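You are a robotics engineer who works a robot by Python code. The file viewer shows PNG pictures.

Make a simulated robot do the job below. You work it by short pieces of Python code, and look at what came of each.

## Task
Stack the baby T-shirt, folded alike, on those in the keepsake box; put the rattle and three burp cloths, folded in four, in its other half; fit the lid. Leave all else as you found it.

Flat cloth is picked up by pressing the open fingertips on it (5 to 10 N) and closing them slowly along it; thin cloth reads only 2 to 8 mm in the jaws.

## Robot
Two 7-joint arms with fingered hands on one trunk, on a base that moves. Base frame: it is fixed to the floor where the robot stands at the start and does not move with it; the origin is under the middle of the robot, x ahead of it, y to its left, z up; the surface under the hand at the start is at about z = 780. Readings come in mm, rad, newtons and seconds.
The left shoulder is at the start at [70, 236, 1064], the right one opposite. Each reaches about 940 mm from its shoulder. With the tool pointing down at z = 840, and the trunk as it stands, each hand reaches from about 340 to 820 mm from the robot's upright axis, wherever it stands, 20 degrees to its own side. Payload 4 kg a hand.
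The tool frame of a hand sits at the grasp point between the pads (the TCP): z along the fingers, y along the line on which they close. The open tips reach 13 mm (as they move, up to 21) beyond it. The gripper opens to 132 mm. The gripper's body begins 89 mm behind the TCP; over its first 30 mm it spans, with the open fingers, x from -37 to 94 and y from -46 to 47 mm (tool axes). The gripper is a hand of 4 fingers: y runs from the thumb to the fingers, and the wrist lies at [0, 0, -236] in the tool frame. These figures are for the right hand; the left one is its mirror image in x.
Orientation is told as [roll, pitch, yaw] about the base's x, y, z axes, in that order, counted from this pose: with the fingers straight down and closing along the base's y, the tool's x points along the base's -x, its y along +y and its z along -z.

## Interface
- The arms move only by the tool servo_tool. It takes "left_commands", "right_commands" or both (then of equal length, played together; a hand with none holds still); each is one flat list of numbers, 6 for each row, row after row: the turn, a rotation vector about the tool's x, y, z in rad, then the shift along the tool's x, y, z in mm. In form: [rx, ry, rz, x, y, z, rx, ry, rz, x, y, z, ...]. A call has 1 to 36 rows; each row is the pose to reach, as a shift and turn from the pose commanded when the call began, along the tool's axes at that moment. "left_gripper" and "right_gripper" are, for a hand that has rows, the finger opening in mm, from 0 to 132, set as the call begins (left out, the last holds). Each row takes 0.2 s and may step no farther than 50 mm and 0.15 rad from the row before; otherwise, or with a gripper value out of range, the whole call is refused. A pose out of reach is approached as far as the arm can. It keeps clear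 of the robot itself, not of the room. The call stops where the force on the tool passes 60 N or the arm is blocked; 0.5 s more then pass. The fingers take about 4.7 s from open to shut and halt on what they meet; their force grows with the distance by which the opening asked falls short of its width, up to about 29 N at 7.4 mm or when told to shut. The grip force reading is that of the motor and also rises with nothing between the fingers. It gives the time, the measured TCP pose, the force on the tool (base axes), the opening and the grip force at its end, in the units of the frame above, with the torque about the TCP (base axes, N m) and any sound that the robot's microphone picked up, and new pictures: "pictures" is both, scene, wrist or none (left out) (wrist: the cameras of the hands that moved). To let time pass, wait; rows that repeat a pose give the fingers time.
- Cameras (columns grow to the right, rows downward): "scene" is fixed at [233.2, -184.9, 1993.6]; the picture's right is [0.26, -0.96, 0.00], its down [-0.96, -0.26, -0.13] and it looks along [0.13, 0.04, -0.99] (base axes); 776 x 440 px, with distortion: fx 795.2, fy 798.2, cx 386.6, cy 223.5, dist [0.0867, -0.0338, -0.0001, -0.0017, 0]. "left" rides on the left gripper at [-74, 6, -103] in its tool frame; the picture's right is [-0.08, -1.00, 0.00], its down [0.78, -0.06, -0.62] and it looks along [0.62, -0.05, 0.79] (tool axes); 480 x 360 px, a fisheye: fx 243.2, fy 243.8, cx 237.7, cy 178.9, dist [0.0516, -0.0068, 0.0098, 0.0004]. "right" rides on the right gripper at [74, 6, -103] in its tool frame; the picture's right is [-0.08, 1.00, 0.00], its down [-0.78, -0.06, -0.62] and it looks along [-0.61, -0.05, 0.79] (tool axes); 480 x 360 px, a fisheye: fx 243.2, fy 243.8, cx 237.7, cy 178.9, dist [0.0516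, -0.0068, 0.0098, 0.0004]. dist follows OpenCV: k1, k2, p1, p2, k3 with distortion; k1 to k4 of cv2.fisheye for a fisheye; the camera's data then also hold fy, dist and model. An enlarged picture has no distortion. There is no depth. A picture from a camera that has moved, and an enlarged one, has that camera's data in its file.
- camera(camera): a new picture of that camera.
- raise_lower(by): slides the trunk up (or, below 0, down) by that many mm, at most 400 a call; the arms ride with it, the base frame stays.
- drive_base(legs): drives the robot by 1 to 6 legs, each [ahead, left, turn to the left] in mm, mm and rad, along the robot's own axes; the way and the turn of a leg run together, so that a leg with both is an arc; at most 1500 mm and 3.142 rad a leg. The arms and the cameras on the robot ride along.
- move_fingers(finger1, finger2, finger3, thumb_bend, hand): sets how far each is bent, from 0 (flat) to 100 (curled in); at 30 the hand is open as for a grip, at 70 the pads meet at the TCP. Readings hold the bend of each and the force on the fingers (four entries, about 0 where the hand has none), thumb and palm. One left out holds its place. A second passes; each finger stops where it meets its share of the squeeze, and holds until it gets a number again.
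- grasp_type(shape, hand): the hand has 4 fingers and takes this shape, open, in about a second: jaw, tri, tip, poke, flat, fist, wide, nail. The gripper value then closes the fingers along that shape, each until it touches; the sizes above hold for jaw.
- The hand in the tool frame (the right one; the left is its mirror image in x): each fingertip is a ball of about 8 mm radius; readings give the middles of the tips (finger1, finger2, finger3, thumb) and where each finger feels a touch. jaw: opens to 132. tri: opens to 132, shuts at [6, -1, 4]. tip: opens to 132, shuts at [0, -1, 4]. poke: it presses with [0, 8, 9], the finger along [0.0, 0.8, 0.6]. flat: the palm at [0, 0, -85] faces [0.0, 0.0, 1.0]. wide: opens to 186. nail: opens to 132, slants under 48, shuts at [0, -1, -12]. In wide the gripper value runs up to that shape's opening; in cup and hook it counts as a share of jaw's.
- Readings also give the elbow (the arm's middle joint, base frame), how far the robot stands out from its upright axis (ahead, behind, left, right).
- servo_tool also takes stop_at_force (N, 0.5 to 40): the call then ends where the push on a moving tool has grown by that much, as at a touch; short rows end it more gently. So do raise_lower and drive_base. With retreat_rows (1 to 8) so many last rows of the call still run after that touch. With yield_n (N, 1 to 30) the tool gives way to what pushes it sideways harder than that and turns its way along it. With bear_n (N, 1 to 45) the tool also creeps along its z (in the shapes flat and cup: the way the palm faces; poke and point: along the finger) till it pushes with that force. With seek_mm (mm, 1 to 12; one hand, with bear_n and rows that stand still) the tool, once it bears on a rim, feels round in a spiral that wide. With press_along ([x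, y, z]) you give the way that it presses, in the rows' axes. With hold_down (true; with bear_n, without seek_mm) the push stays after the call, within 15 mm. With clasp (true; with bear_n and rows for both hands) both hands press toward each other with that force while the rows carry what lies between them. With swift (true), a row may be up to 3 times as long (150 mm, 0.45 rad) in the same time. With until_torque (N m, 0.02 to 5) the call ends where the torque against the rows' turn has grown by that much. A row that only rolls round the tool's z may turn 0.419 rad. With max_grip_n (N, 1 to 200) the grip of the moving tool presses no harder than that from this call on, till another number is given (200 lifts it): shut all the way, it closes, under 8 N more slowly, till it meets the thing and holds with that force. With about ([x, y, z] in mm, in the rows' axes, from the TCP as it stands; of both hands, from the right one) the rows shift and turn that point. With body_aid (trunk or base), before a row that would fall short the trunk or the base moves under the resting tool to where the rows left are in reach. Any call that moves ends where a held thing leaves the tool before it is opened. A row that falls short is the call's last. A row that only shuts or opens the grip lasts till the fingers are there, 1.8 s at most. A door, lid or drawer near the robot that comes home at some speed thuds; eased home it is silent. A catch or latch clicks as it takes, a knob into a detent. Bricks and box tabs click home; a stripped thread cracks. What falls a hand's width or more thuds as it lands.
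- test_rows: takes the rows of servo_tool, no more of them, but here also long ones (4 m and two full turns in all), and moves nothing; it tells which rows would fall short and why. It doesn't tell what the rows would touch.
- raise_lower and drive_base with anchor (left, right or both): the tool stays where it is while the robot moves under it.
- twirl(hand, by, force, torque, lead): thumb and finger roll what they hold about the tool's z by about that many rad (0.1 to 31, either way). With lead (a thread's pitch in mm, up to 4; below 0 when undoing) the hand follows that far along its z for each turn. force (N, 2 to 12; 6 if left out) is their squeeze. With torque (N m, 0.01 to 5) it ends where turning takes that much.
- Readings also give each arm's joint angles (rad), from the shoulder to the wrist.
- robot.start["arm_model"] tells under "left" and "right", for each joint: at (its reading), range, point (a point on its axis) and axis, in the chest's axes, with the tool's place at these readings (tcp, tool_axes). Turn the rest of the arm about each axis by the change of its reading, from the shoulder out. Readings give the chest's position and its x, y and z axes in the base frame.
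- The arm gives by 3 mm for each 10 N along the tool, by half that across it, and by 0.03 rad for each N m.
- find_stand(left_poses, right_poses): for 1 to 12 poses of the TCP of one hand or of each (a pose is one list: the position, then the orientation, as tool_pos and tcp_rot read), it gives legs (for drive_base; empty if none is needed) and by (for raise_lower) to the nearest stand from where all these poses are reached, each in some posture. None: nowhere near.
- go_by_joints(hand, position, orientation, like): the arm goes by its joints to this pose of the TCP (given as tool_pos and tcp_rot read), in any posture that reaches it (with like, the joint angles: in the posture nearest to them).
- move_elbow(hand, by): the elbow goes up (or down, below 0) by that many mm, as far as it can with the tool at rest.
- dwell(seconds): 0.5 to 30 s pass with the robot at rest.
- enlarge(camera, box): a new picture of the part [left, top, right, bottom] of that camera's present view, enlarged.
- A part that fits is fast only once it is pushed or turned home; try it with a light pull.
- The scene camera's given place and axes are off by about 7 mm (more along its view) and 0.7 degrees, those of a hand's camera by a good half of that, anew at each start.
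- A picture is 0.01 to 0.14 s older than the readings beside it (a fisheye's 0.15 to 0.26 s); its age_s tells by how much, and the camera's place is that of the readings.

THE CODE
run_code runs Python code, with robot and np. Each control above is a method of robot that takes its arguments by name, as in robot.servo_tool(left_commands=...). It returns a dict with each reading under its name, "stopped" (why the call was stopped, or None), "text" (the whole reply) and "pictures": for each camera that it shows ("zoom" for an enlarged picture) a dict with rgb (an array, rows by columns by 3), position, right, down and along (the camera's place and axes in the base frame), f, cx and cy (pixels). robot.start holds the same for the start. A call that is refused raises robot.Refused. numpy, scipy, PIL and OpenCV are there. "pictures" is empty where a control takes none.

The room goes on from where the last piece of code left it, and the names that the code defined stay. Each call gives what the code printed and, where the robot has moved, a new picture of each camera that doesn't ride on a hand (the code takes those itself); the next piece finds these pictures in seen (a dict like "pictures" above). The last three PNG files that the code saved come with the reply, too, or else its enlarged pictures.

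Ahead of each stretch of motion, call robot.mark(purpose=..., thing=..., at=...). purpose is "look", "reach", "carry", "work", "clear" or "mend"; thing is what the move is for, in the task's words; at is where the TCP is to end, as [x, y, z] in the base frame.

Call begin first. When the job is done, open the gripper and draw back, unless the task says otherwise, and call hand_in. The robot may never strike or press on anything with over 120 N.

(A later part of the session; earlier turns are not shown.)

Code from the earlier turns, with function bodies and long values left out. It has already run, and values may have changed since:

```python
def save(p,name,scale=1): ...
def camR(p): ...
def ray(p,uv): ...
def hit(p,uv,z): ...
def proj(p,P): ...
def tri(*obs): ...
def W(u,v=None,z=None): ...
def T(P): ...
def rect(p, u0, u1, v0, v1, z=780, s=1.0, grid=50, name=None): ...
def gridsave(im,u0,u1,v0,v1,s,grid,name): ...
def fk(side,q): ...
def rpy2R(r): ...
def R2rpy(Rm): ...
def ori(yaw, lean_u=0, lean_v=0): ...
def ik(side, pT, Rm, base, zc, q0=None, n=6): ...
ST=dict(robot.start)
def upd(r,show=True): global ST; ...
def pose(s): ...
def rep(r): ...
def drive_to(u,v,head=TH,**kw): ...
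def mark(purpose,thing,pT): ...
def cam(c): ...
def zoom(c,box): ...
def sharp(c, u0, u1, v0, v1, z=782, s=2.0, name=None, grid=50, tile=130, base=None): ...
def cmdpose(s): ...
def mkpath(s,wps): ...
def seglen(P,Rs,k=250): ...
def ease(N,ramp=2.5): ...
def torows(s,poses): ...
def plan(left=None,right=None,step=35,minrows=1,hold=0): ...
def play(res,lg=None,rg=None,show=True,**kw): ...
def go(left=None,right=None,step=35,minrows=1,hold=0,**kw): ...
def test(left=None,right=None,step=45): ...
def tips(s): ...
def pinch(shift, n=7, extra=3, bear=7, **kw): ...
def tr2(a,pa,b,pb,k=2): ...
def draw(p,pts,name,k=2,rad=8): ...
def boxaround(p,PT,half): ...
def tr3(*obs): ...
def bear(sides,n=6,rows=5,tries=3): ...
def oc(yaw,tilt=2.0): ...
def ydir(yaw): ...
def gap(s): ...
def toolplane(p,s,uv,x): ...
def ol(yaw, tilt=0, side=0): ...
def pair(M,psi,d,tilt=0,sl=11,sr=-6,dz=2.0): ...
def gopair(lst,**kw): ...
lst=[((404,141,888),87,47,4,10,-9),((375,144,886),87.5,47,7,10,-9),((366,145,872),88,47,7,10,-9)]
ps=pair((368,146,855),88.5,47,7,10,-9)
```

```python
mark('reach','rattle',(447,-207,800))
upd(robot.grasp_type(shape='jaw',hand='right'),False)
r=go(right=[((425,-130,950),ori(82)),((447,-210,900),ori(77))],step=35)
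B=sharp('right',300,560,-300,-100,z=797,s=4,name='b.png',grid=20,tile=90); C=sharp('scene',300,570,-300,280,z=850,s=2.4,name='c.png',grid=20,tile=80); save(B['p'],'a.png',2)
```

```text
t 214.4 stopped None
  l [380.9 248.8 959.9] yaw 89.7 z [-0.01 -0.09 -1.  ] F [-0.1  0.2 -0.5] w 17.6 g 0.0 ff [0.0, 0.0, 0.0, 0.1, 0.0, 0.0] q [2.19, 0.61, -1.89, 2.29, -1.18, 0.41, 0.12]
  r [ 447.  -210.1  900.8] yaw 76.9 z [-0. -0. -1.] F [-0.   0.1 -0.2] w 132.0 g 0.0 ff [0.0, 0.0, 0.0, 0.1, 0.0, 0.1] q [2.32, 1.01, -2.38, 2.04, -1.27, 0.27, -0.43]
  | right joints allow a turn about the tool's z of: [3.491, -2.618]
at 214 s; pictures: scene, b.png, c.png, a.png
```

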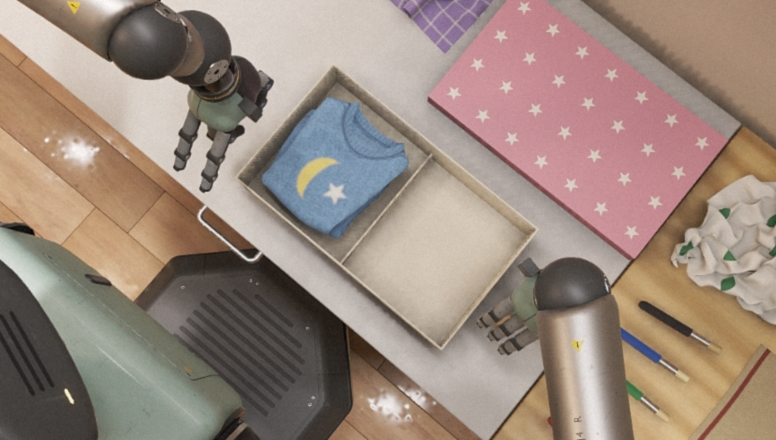

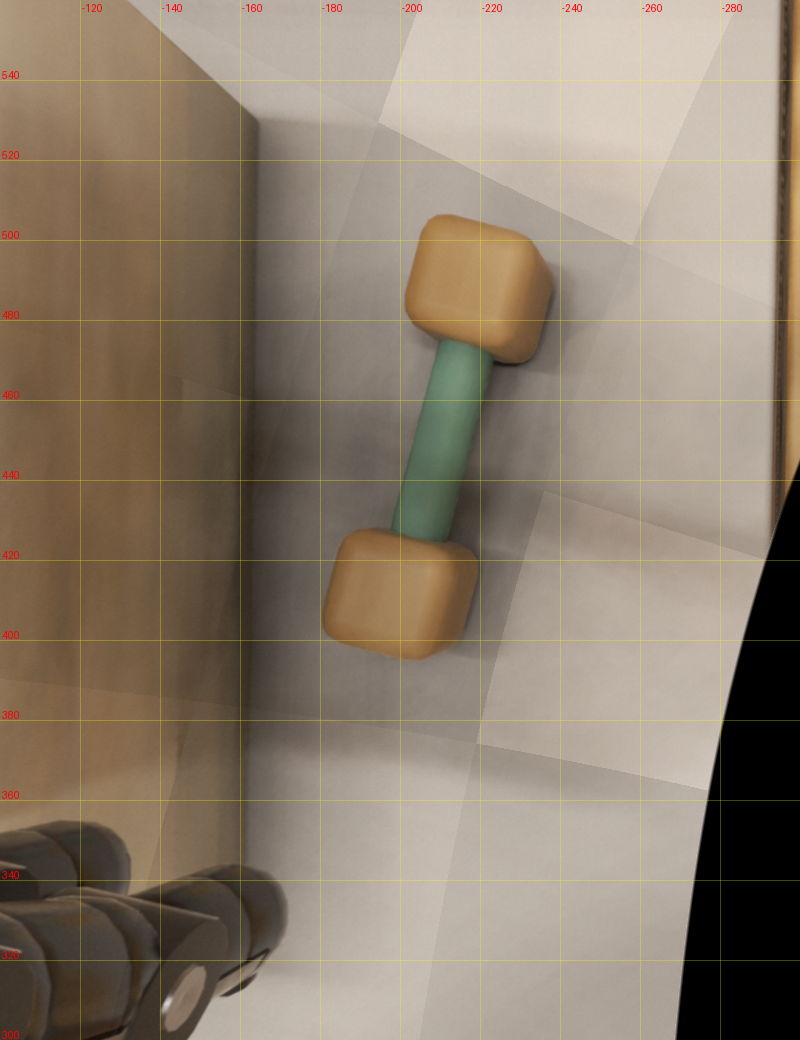

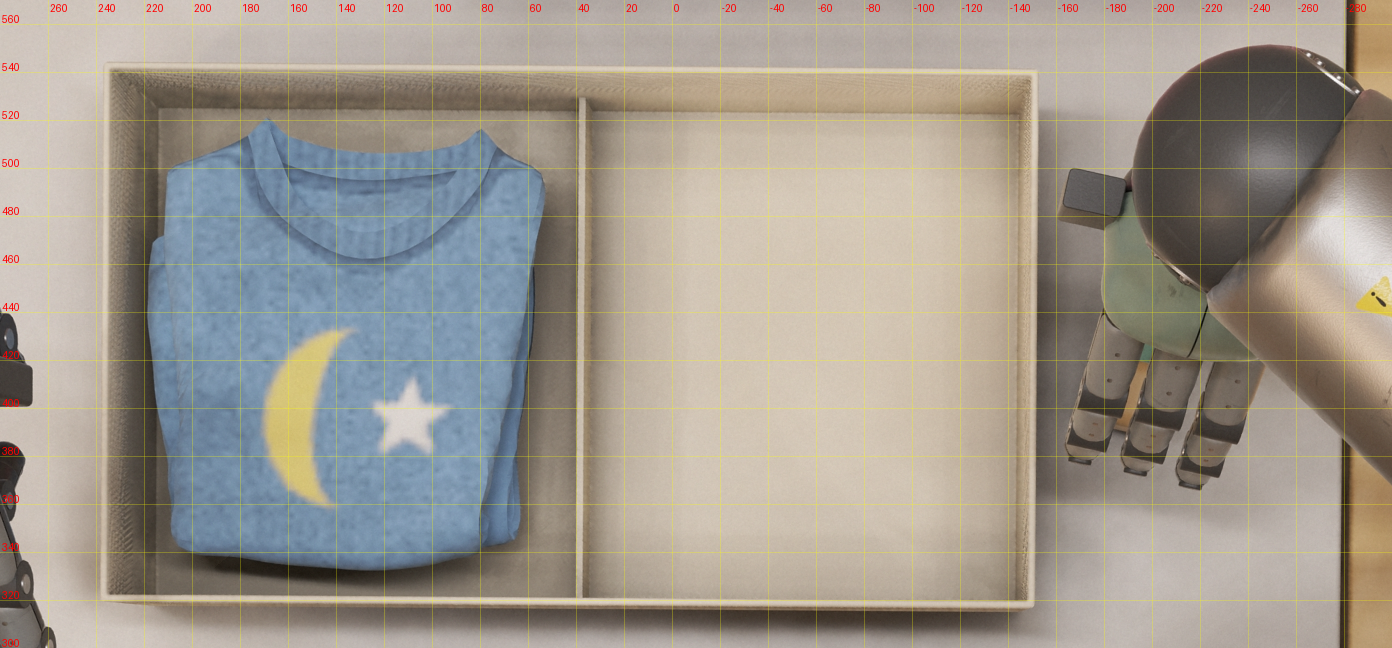

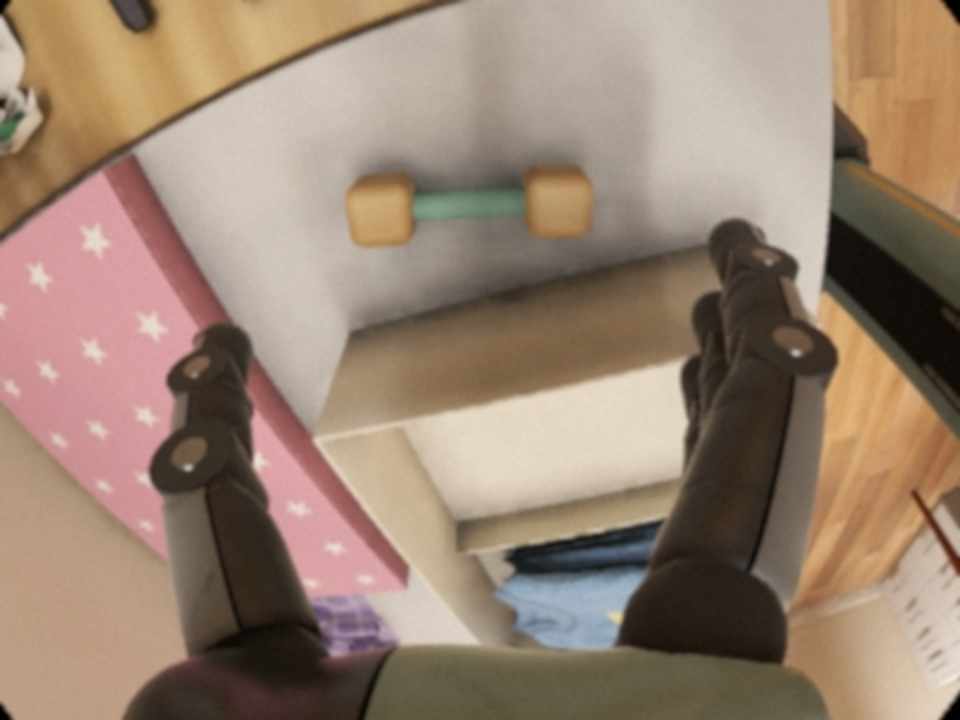

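```python
r=go(right=[((450,-210,850),ori(77.5,0,-6)),(450,-210,801)],step=18,rg=122)
r=go(right=[(450,-210,801)],minrows=4,rg=0,max_grip_n=10)
print(tips('right'),ST['right_bend'],r.get('right_touch'))
save(cam('right'),'a.png',2)
```

```text
t 216.4 stopped None
  l [381.  248.6 959.9] yaw 89.7 z [-0.01 -0.09 -1.  ] F [ 0.1  0.3 -0.6] w 17.6 g 0.1 ff [0.0, 0.0, 0.1, 0.1, 0.0, 0.0] q [2.19, 0.61, -1.89, 2.29, -1.18, 0.4, 0.12]
  r [ 450.6 -209.5  800.6] yaw 77.7 z [ 0.    0.1  -0.99] F [-0.1 -0.1 -0.2] w 122.1 g 0.0 ff [0.1, 0.1, 0.0, 0.0, 0.0, 0.0] q [1.9, 1.13, -2.16, 1.94, -1.18, 0.1, -0.58]
  | right joints allow a turn about the tool's z of: [3.491, -2.443]
t 222.0 stopped None
  l [381.  248.8 959.9] yaw 89.7 z [-0.01 -0.09 -1.  ] F [ 0.2  0.4 -0.5] w 17.6 g 0.1 ff [0.0, 0.0, 0.0, 0.0, 0.0, 0.0] q [2.19, 0.61, -1.89, 2.29, -1.18, 0.41, 0.12]
  r [ 449.9 -210.3  801.4] yaw 77.7 z [ 0.    0.1  -0.99] F [ 0.2  0.1 -0.2] w 73.3 g 10.3 ff [1.1, 9.6, 0.1, 0.0, 9.9, 0.1] q [1.91, 1.13, -2.16, 1.94, -1.18, 0.1, -0.58]
  | right joints allow a turn about the tool's z of: [3.491, -2.443]
[[ 395.72 -221.07  794.39]
 [ 383.16 -195.    797.98]
 [ 454.27 -187.45  800.35]
 [ 503.99 -221.42  795.89]] [44.0, 34.0, 73.0, 44.0] [[16.2, 50.8, 7.2], [-0.9, 61.8, 1.8], None, [0.5, -48.1, 0.1]]
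at 222 s; pictures: scene, a.png
```

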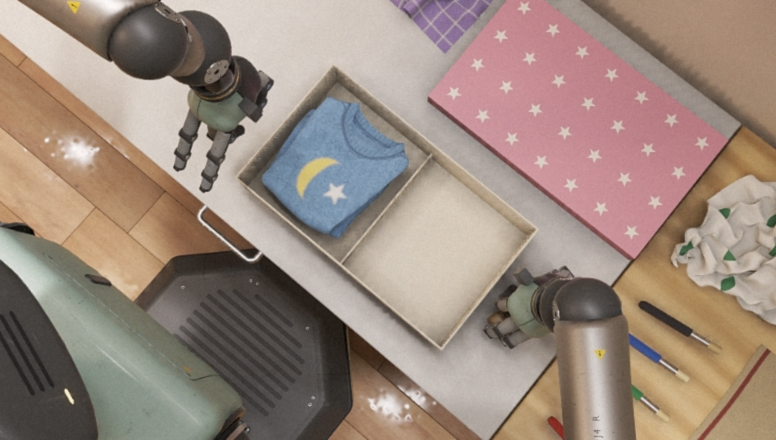

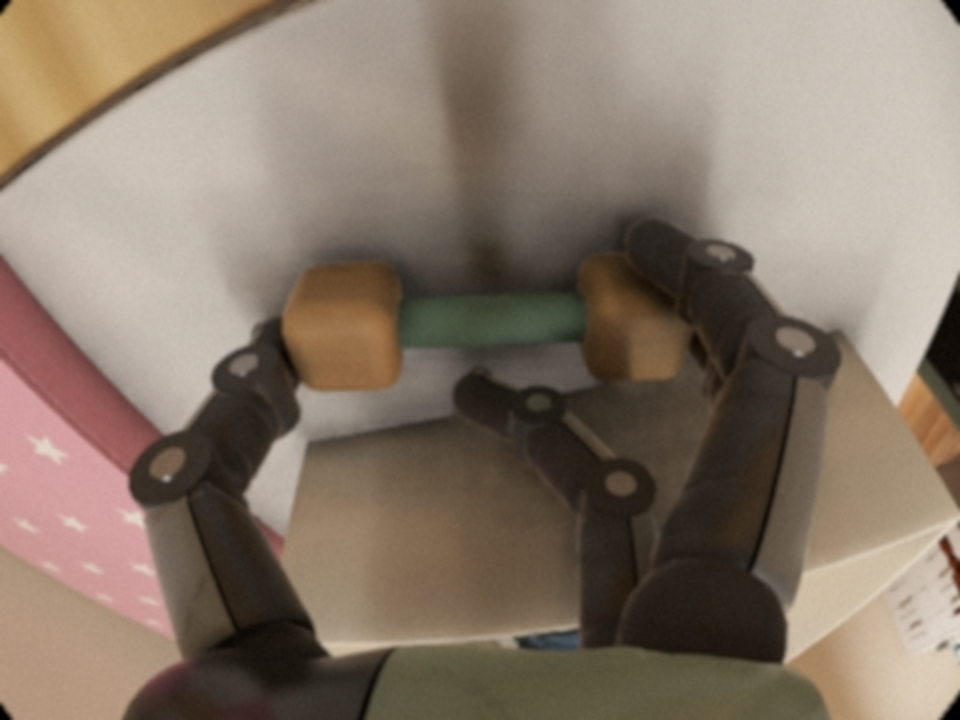

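```python
mark('carry','rattle',(499,-57,804))
r=go(right=[(450,-211,850),((455,-195,905),ori(68,-1,-6)),((485,-100,915),ori(20,-5,-2)),((498,-57,885),ori(-0.6,-6,0))],step=30)
B=sharp('right',300,580,-200,80,z=861,s=3,name='b.png',grid=20); save(B['p'],'a.png',2)
print(tips('right'))
```

```text
t 226.1 stopped None
  l [381.  249.4 959.9] yaw 89.7 z [-0.01 -0.09 -1.  ] F [-0.   0.3 -0.4] w 17.6 g 0.1 ff [0.1, 0.0, 0.0, 0.0, 0.1, 0.1] q [2.19, 0.61, -1.9, 2.29, -1.18, 0.4, 0.12]
  r [498.3 -56.5 885.1] yaw -0.6 z [ 0.1   0.   -0.99] F [-0.3  0.1 -0.6] w 73.3 g 10.2 ff [1.1, 9.9, 0.1, 0.0, 9.8, 0.1] q [2.0, 0.7, -2.02, 2.0, -1.25, 0.12, 1.27]
  | right joints allow a turn about the tool's z of: [1.745, -4.363]
[[ 476.7    -5.78  877.09]
 [ 499.65   11.88  880.45]
 [ 521.5   -56.15  884.13]
 [ 498.39 -111.81  880.58]]
at 226 s; pictures: scene, b.png, a.png
```

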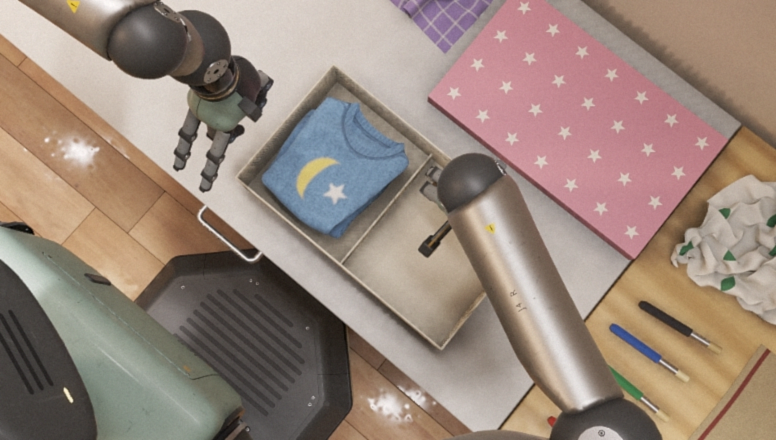

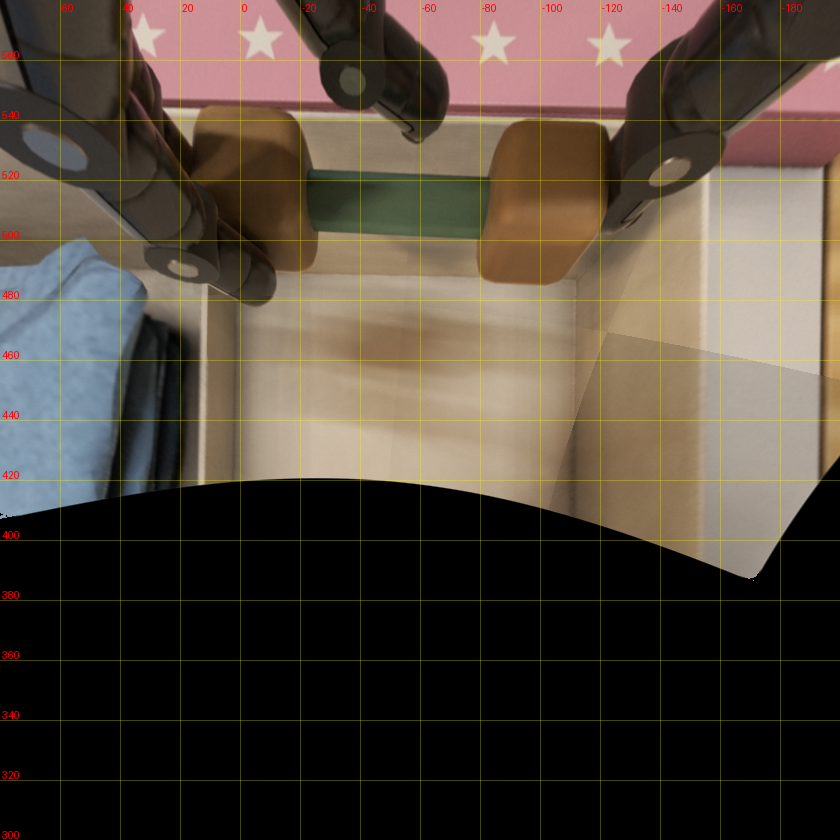

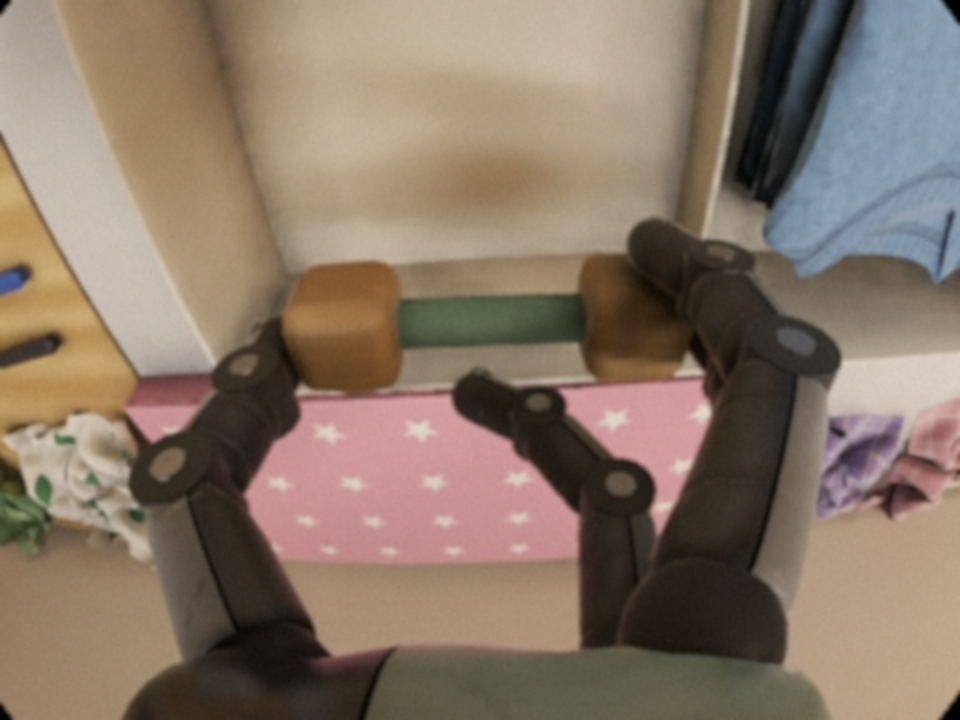

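```python
r=go(right=[(500,-58,810)],step=16,show=False)
r=go(right=[(500,-58,800)],step=3,stop_at_force=2.5)
mark('clear','rattle',(500,-58,920))
p=T(pose('right')[0])
r=go(right=[p],minrows=12,rg=128)
print(tips('right'),ST['right_bend'])
save(cam('right'),'a.png',2)
```

```text
t 229.4 stopped stopped in row 5 (right hand): the force on the tool changed by as much as was asked; the commanded pose now lies on the row's line, as far along as the tool got
  l [381.  249.3 959.8] yaw 89.7 z [-0.01 -0.09 -1.  ] F [0. 0. 0.] w 17.6 g 0.1 ff [0.0, 0.0, 0.1, 0.0, 0.0, 0.1] q [2.19, 0.61, -1.89, 2.29, -1.18, 0.41, 0.12]
  r [499.7 -58.2 804.6] yaw -0.6 z [ 0.1  -0.   -0.99] F [ 0.2 -0.  -0.3] w 73.5 g 10.0 ff [0.9, 10.3, 0.0, 0.0, 10.1, 0.1] q [1.84, 0.67, -2.09, 1.94, -1.13, -0.03, 1.24]
  | right joints allow a turn about the tool's z of: [1.745, -4.363] | stopped in row 5 (right hand): the force on the tool changed by as much as was asked; the commanded pose now lies on the row's line, as far along as the tool got
t 233.3 stopped None
  l [381.  249.4 959.8] yaw 89.7 z [-0.01 -0.09 -1.  ] F [ 0.1  0.2 -0.2] w 17.6 g 0.1 ff [0.0, 0.0, 0.1, 0.0, 0.1, 0.0] q [2.19, 0.61, -1.89, 2.29, -1.18, 0.41, 0.12]
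  r [499.8 -58.2 804.8] yaw -0.6 z [ 0.1  -0.   -0.99] F [ 0.2  0.4 -0.1] w 128.3 g 0.1 ff [0.0, 0.0, 0.1, 0.0, 0.0, 0.0] q [1.84, 0.67, -2.09, 1.94, -1.13, -0.03, 1.24]
  | right joints allow a turn about the tool's z of: [1.745, -4.363]
[[ 478.76   14.77  796.35]
 [ 500.51   13.44  799.85]
 [ 523.47   14.01  802.37]
 [ 499.27 -130.95  800.53]] [31.0, 31.0, 31.0, 31.0]
at 233 s; pictures: scene, a.png
```

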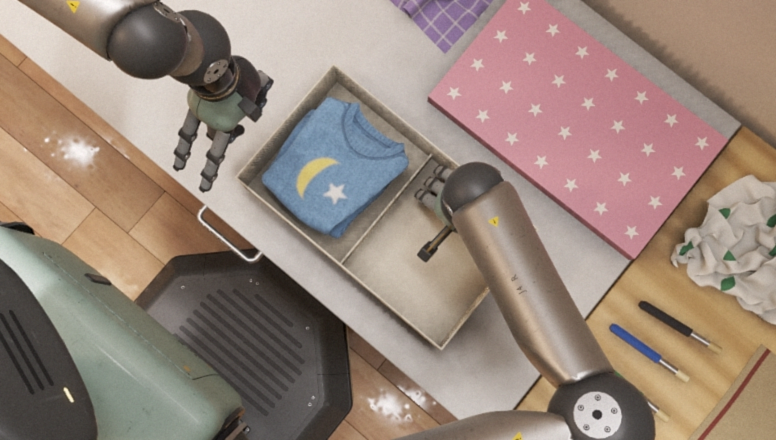

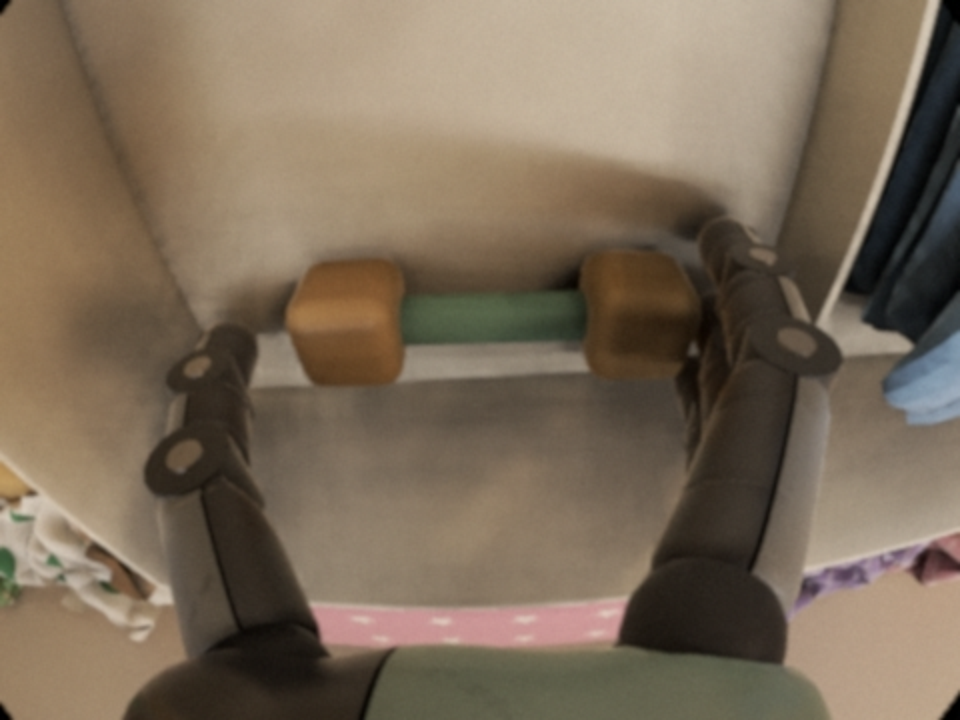

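```python
r=go(right=[(499,-54,815),(496,-54,880),((520,-20,950),ori(30))],step=30,show=False)
upd(robot.grasp_type(shape='tip',hand='right'),False)
mark('reach','burp cloth',(715,515,850))
r=drive_to(25,433)
r=go(left=[((600,535,930),oc(65)),((690,530,880),oc(55))],right=[((620,320,930),oc(90)),((690,335,880),oc(125))],step=30,lg=26,rg=26)
A=sharp('left',640,900,300,600,z=782,s=3,name='a.png',grid=20); B=sharp('right',640,900,280,580,z=782,s=3,name='b.png',grid=20)
```

```text
t 239.0 stopped None
  l [419.4 538.8 959.7] yaw 89.3 z [-0.01 -0.09 -1.  ] F [-0.2  0.5 -0.6] w 17.6 g 0.0 ff [0.0, 0.0, 0.1, 0.0, 0.1, 0.1] q [2.19, 0.61, -1.89, 2.29, -1.18, 0.41, 0.12]
  r [556.8 267.6 950.4] yaw 29.5 z [-0.  0. -1.] F [ 0.1  0.  -0.2] w 131.1 g 0.1 ff [0.0, 0.0, 0.0, 0.0, 0.0, 0.1] q [2.14, 0.51, -2.06, 1.79, -1.27, 0.43, 0.7]
base [ 27.31 430.64   0.  ] -24.522593631599232 chest z 1163.3
t 243.3 stopped None
  l [689.6 529.7 880. ] yaw 55.2 z [-0.03  0.02 -1.  ] F [ 0.2  0.3 -0.4] w 25.3 g 0.1 ff [0.0, 0.0, 0.0, 0.0, 0.0, 0.0] q [1.92, 0.04, -2.31, 1.02, -1.14, 0.67, -1.18]
  r [690.9 334.3 880.5] yaw 125.2 z [-0.03 -0.02 -1.  ] F [-0.2 -0.1 -0.3] w 25.3 g 0.0 ff [0.0, 0.0, 0.0, 0.0, 0.0, 0.0] q [1.9, 0.01, -2.31, 0.97, -1.16, 0.68, -1.23]
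  | left joints allow a turn about the tool's z of: [1.92, -4.363] | right joints allow a turn about the tool's z of: [4.363, -1.92]
at 243 s; pictures: scene, a.png, b.png
```

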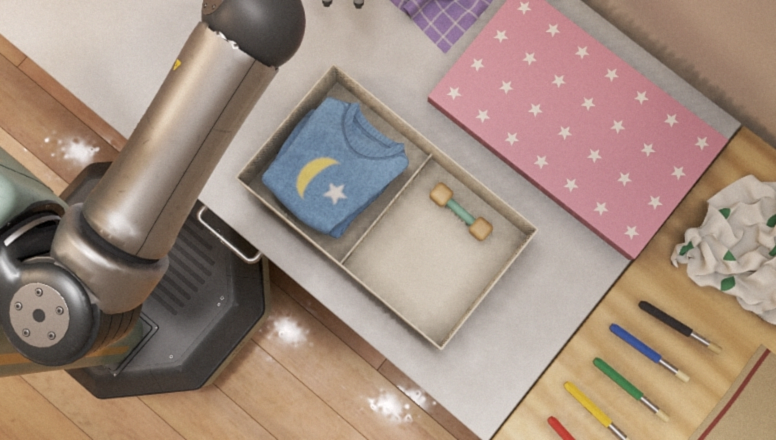

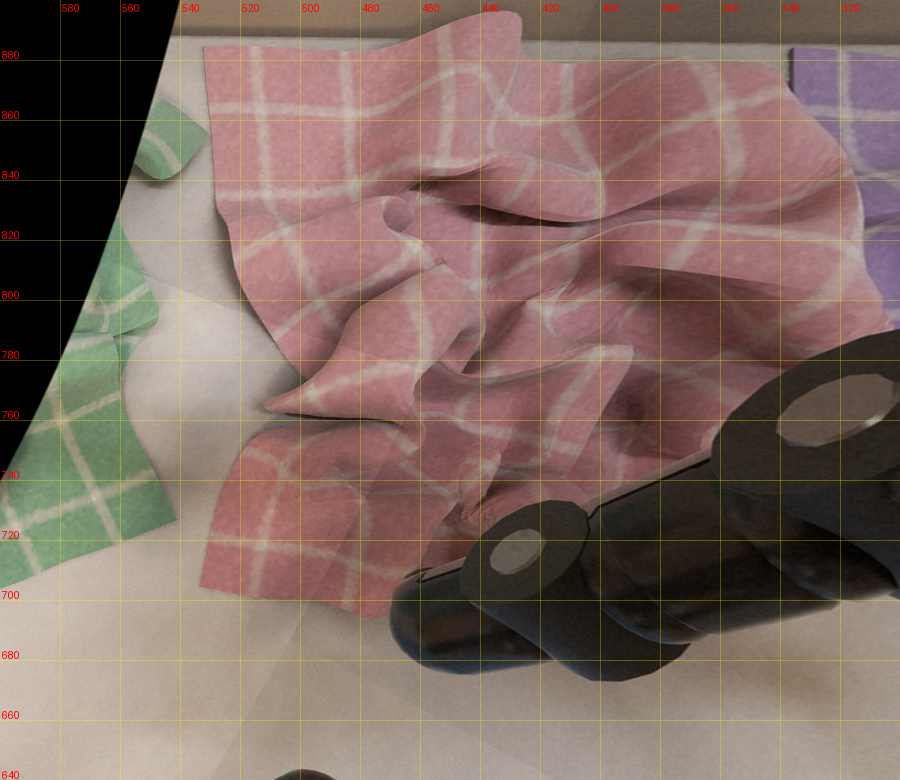

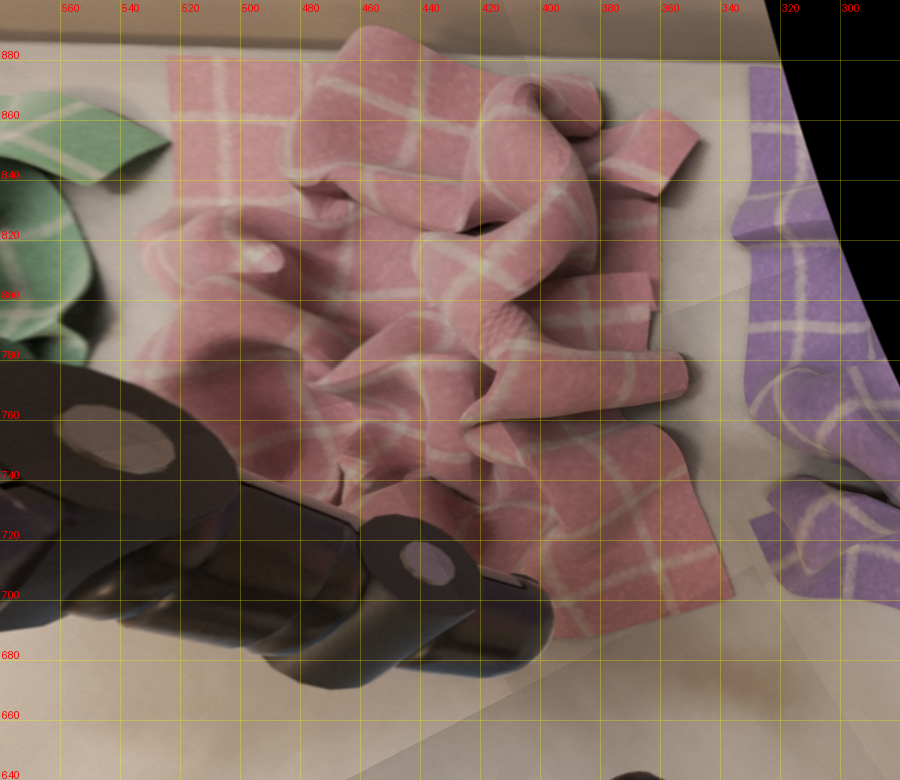

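```python
def cornerpose(c,yaw,w=28,inset=7,outer='finger'):
    y=ydir(yaw); s=1 if outer=='finger' else -1
    tip=np.array(c,float)-s*y*inset
    return tip-s*y*(w/2+(8.5 if outer=='finger' else 9.5))
a=cornerpose((704.5,533),50); b=cornerpose((702,336.5),135); print(a,b)
r=go(left=[((a[0],a[1],830),oc(50,1.5)),(a[0],a[1],796)],right=[((b[0],b[1],830),oc(135,1.5)),(b[0],b[1],797)],step=20,lg=29,rg=29,max_grip_n=14,show=False)
r=bear(['left','right'],7)
print(tips('left'),tips('right'))
r=pinch({'left':(0,0),'right':(0,0)},n=5,extra=3,bear=7)
print(gap('left'),gap('right'))
save(zoom('left',[150,60,330,240]),'a.png',1.5); save(zoom('right',[150,60,330,240]),'b.png',1.5)
```

```text
[727.1  514.04] [722.86 357.36]
t 248.3 stopped None
  l [699.1 525.8 838.7] yaw 54.1 z [-0.04  0.02 -1.  ] F [ 0.2  0.4 -0.4] w 28.8 g 0.0 ff [0.1, 0.0, 0.0, 0.0, 0.0, 0.1] q [1.69, 0.01, -2.02, 0.71, -1.4, 0.42, -1.48]
  r [698.9 341.1 840.7] yaw 126.8 z [-0.03 -0.02 -1.  ] F [-0.1 -0.   0. ] w 27.5 g 0.1 ff [0.0, 0.0, 0.0, 0.0, 0.0, 0.0] q [1.82, -0.03, -2.34, 0.89, -1.11, 0.67, -1.25]
  | left joints allow a turn about the tool's z of: [1.92, -4.538] | right joints allow a turn about the tool's z of: [4.538, -1.92] | stops so far: 1
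[[631.01 604.22 854.14]
 [680.47 539.13 834.76]
 [602.86 566.58 854.11]
 [718.82 511.72 834.58]] [[631.1  261.59 855.52]
 [681.79 327.65 836.77]
 [604.06 298.81 856.69]
 [718.45 355.44 836.05]]
t 251.4 stopped None
  l [698.9 526.7 814.2] yaw 54.1 z [-0.03  0.02 -1.  ] F [ 0.   0.2 -0.4] w 0.0 g 2.7 ff [0.0, 0.0, 0.0, 0.0, 0.0, 0.0] q [1.65, 0.01, -2.03, 0.7, -1.36, 0.4, -1.48]
  r [698.4 340.  815.1] yaw 126.8 z [-0.03 -0.02 -1.  ] F [-0.3  0.2  0.2] w 0.0 g 3.7 ff [0.1, 0.1, 0.0, 0.0, 0.0, 0.0] q [1.77, -0.03, -2.34, 0.88, -1.08, 0.64, -1.24]
  | left joints allow a turn about the tool's z of: [1.92, -4.538] | right joints allow a turn about the tool's z of: [4.538, -1.92] | stops so far: 1
13.7 14.2
at 251 s; pictures: scene, a.png, b.png
```

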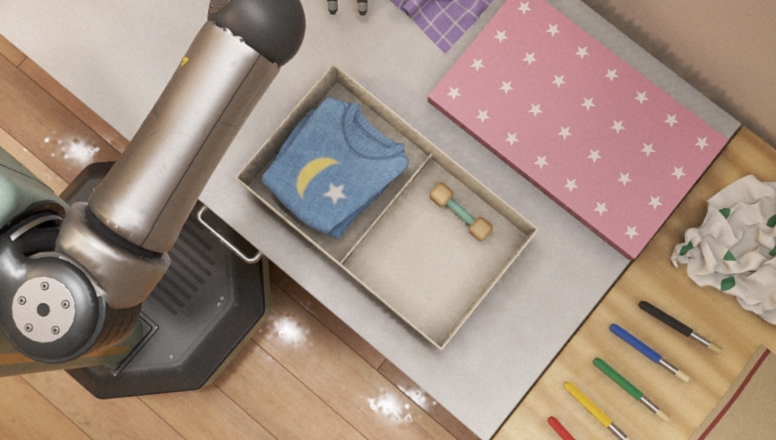

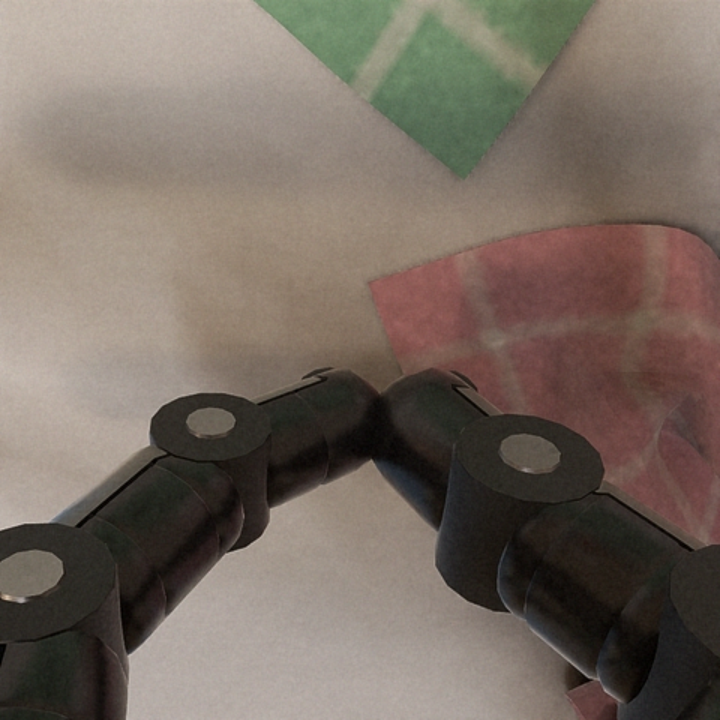

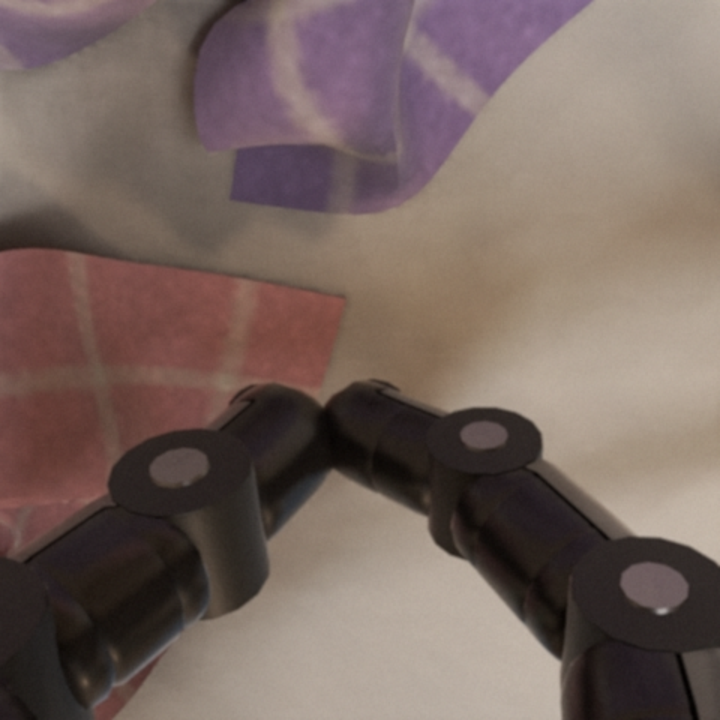

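```python
LOG=[]
_upd0=upd
def upd(r,show=True):
    global ST
    LOG.append(r['text'])
    for k,v in r.items():
        if k not in ('pictures','text'): ST[k]=v
    if show or r.get('stopped'): rep(r)
    return r
class Halt(Exception): pass
def go(left=None,right=None,step=35,minrows=1,hold=0,**kw):
    r=play(plan(left,right,step,minrows,hold),**kw)
    if r['stopped'] and 'stop_at_force' not in kw: raise Halt(r['stopped'])
    return r
def bear(sides,n=6,rows=5,tries=3):
    for _ in range(tries):
        r=upd(robot.servo_tool(**{s+'_commands':[0]*6*rows for s in sides},bear_n=n),False)
        if all(r[s+'_contact_force'][2]>0.55*n for s in sides): rep(r); return r
        rows=3
    rep(r); raise Halt('no contact')
test(left=[((a[0],a[1],814),oc(50,1.5)),(a[0],a[1],793)],right=[((b[0],b[1],815),oc(135,1.5)),(b[0],b[1],794)],step=10)
print(T(ST['left_elbow']),T(ST['right_elbow']),ST['chest position'],ST['robot x, y, heading'])
for s,p,y in (('left',a,50),('right',b,135)):
    for bu,zc in ((27,1163),(60,1163),(27,1100),(60,1100)):
        print(s,bu,zc,ik(s,(p[0],p[1],794),oc(y),(bu,431),zc,np.array(ST[s+'_joint angles'])))
save(cam('left'),'a.png',1.5); save(cam('right'),'b.png',1.5)
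```

```text
every row is in reach
left fingertips at the last pose, as now bent (base frame): [[853.0, 266.0, 799.0], [870.0, 179.0, 788.0], [812.0, 246.0, 799.0], [876.0, 166.0, 790.0]]
right fingertips at the last pose, as now bent (base frame): [[728.0, -22.0, 800.0], [800.0, 31.0, 789.0], [711.0, 21.0, 800.0], [813.0, 36.0, 791.0]]
[ 445.55  639.4  1176.9 ] [ 438.22  227.84 1212.1 ] [205.5, 382.9, 1163.4] [200.1, 382.3, -0.428]
left 27 1163 (array([ 1.6 , -0.21, -2.54,  0.43, -1.09,  0.86, -1.42]), np.float64(5.388551049990735), np.float64(0.030000000009165362))
left 60 1163 (array([ 1.68, -0.07, -2.28,  0.75, -1.16,  0.59, -1.38]), np.float64(0.026563717517204977), np.float64(0.28205263022084504))
left 27 1100 (array([ 1.72, -0.21, -2.54,  0.49, -1.17,  0.93, -1.46]), np.float64(3.5417563564647834), np.float64(0.030000000000116156))
left 60 1100 (array([ 1.82, -0.05, -2.33,  0.85, -1.16,  0.69, -1.33]), np.float64(0.023887339807506403), np.float64(0.2395146475822747))
right 27 1163 (array([ 1.6 , -0.23, -2.54,  0.44, -1.09,  0.86, -1.5 ]), np.float64(3.411714246294115), np.float64(0.03000000008173176))
right 60 1163 (array([ 1.68, -0.07, -2.26,  0.77, -1.16,  0.57, -1.45]), np.float64(0.02448753106661644), np.float64(0.30140569494622005))
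right 27 1100 (array([ 1.72, -0.22, -2.54,  0.5 , -1.16,  0.93, -1.52]), np.float64(1.4804019182925165), np.float64(0.03000000000472003))
right 60 1100 (array([ 1.82, -0.05, -2.31,  0.87, -1.16,  0.68, -1.4 ]), np.float64(0.022343107242806637), np.float64(0.2565810126249901))
at 251 s; pictures: scene, a.png, b.png
```

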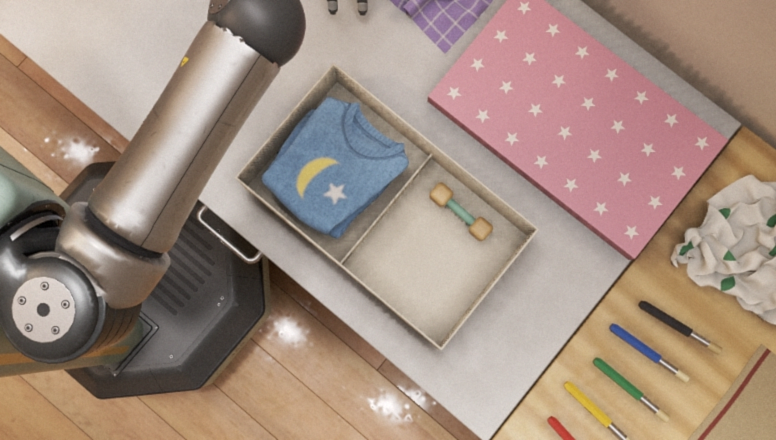

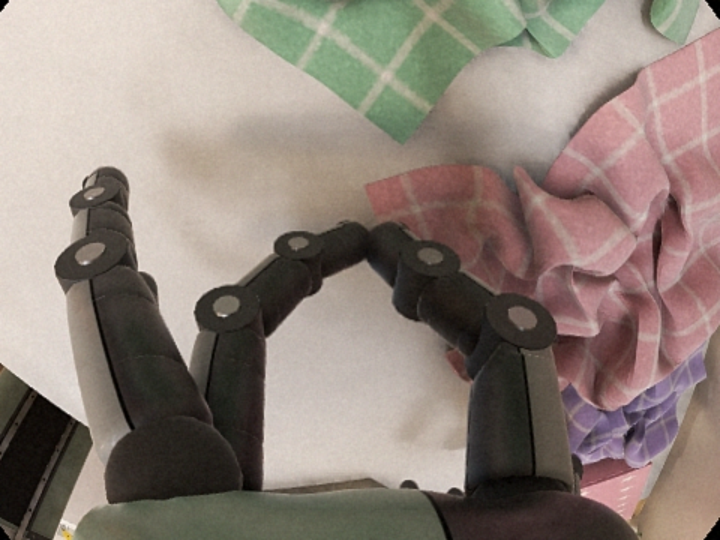

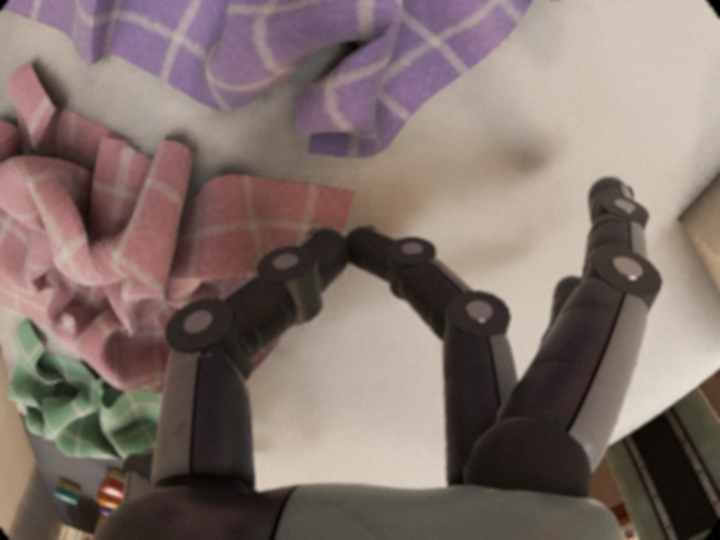

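```python
mark('mend','burp cloth',(a[0],a[1],794))
r=drive_to(72,431,anchor='both')
r=go(left=[((715,519,822),oc(52,1.5)),((a[0],a[1],815),oc(50,1.5))],right=[((711,349,822),oc(131,1.5)),((b[0],b[1],815),oc(135,1.5))],minrows=7,lg=29,rg=29)
zl=zoom('left',[150,50,330,230]); zr=zoom('right',[150,50,330,230])
tl=tips('left'); tr_=tips('right')
draw(zl,[(tl[i][0],tl[i][1],782) for i in (1,3)],'a.png',rad=2); draw(zr,[(tr_[i][0],tr_[i][1],782) for i in (1,3)],'b.png',rad=2)
```

```text
t 253.1 stopped None
  l [696.1 526.6 815.1] yaw 54.1 z [-0.03  0.02 -1.  ] F [ 0.2  0.1 -0.1] w 0.0 g 2.9 ff [0.0, 0.0, 0.1, 0.0, 0.0, 0.1] q [1.66, 0.17, -1.9, 1.09, -1.37, 0.24, -1.28]
  r [697.1 339.8 816.3] yaw 126.9 z [-0.02 -0.02 -1.  ] F [-0.1  0.2 -0.2] w 0.0 g 3.2 ff [0.0, 0.0, 0.1, 0.0, 0.0, 0.0] q [1.83, 0.12, -2.23, 1.21, -1.09, 0.46, -1.11]
  | stops so far: 1
base [ 72.58 436.89   0.  ] -24.121523175007656 chest z 1163.3
t 254.9 stopped None
  l [728.1 514.1 815. ] yaw 50.2 z [-0.02  0.02 -1.  ] F [-0.2  0.1 -0.5] w 30.1 g 0.0 ff [0.0, 0.1, 0.0, 0.0, 0.0, 0.0] q [1.71, 0.04, -2.09, 0.9, -1.26, 0.42, -1.38]
  r [723.3 358.  814.5] yaw 134.8 z [-0.02 -0.02 -1.  ] F [-0.3  0.3 -0.1] w 30.4 g 0.1 ff [0.0, 0.0, 0.0, 0.1, 0.1, 0.0] q [1.78, 0.01, -2.25, 0.99, -1.12, 0.54, -1.33]
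  | left joints allow a turn about the tool's z of: [0.0, -4.538] | right joints allow a turn about the tool's z of: [0.0, -1.92] | stops so far: 1
at 255 s; pictures: scene, a.png, b.png
```

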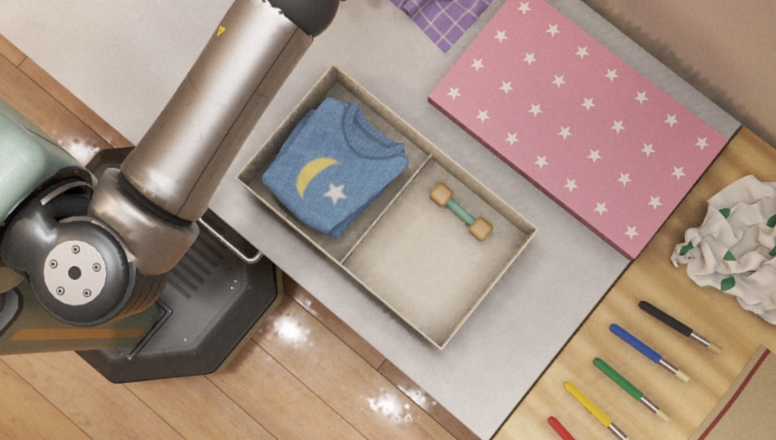

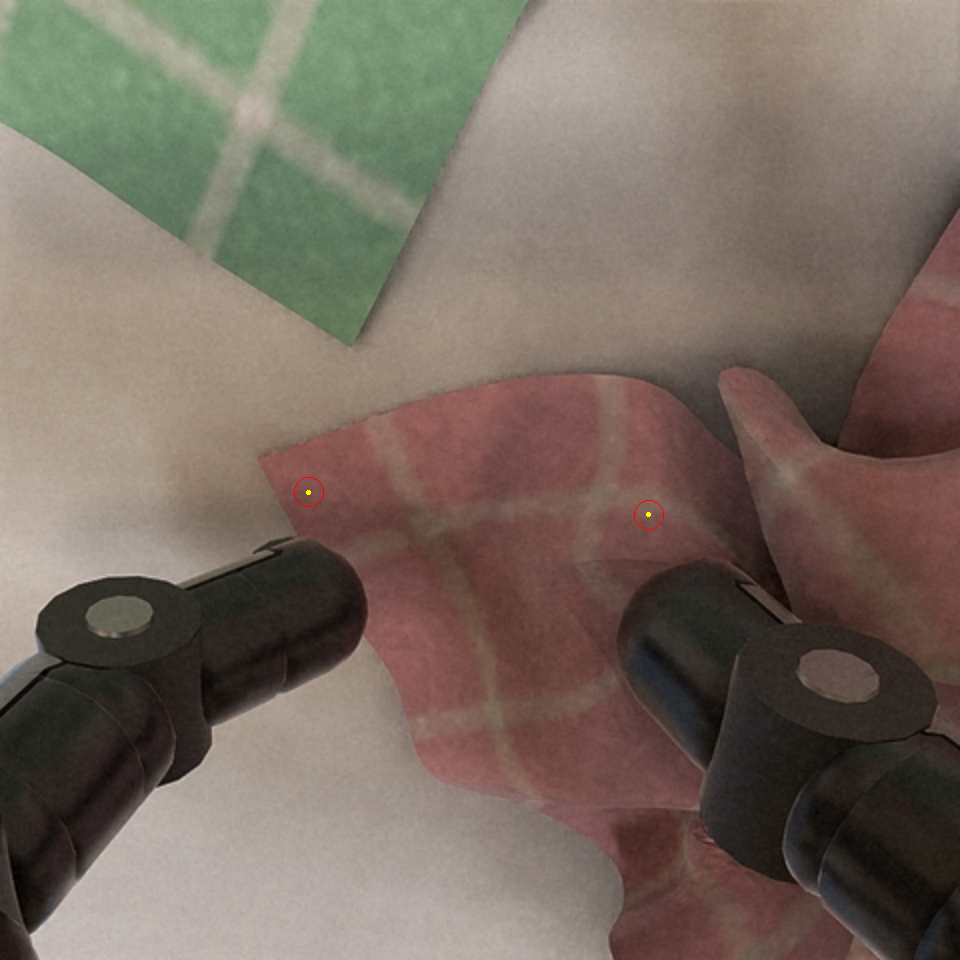

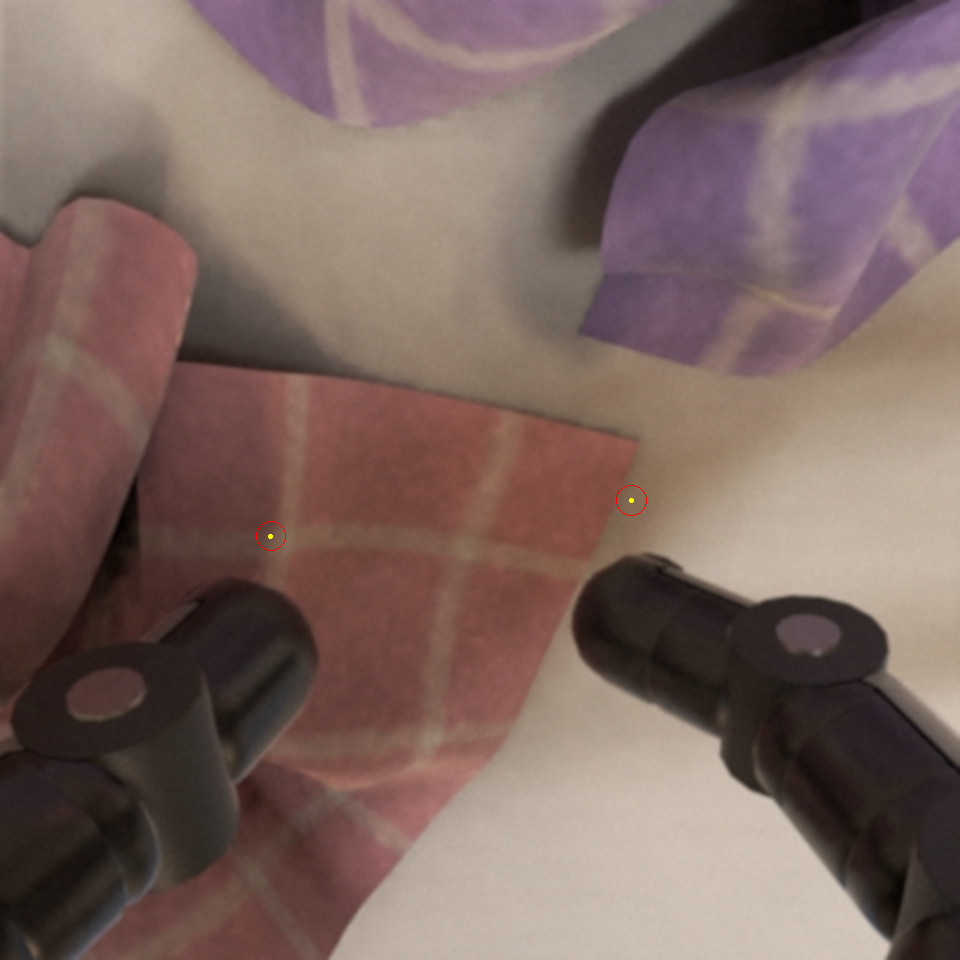

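```python
mark('reach','burp cloth',(728,514,794))
r=go(left=[(728,514,795)],right=[(729,360,797)],step=10,lg=27,rg=27,show=False)
r=bear(['left','right'],7)
print(tips('left'),tips('right'))
r=pinch({'left':(0,0),'right':(0,0)},n=5,extra=3,bear=7)
print(gap('left'),gap('right'))
save(zoom('left',[150,60,330,240]),'a.png',1.5); save(zoom('right',[150,60,330,240]),'b.png',1.5)
```

```text
t 257.4 stopped None
  l [728.6 513.4 791.5] yaw 50.1 z [-0.01  0.01 -1.  ] F [ 0.3 -0.3  6.8] w 27.3 g 0.0 ff [0.0, 0.1, 0.1, 0.1, 0.0, 0.1] q [1.64, 0.04, -2.02, 0.84, -1.29, 0.34, -1.43]
  r [730.2 359.7 793. ] yaw 135.1 z [-0.01 -0.01 -1.  ] F [-0.1  0.5  7.1] w 27.7 g 0.0 ff [0.0, 0.1, 0.0, 0.0, 0.1, 0.0] q [1.73, -0.01, -2.27, 0.93, -1.09, 0.53, -1.35]
  | left joints allow a turn about the tool's z of: [0.0, -4.538] | right joints allow a turn about the tool's z of: [0.0, -1.92] | stops so far: 1
[[667.09 594.56 802.56]
 [712.71 526.71 786.77]
 [636.79 560.98 803.45]
 [746.8  498.56 787.38]] [[673.96 270.71 808.49]
 [714.71 344.12 787.87]
 [642.48 304.85 805.67]
 [745.65 376.31 789.71]]
t 260.8 stopped None
  l [728.  513.8 790.7] yaw 50.2 z [-0.01  0.02 -1.  ] F [1.1 0.7 7.2] w 0.0 g 13.7 ff [0.1, 0.0, 0.0, 0.0, 0.1, 0.0] q [1.63, 0.03, -2.02, 0.84, -1.29, 0.34, -1.43]
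  r [730.1 360.2 793.7] yaw 135.2 z [-0.01 -0.02 -1.  ] F [-0.1  0.2  7.5] w 0.0 g 14.1 ff [0.1, 0.0, 0.0, 0.1, 0.1, 0.0] q [1.74, -0.01, -2.27, 0.93, -1.09, 0.54, -1.35]
  | left joints allow a turn about the tool's z of: [0.0, -4.538] | right joints allow a turn about the tool's z of: [0.0, -1.92] | stops so far: 1
11.7 17.1
at 261 s; pictures: scene, a.png, b.png
```

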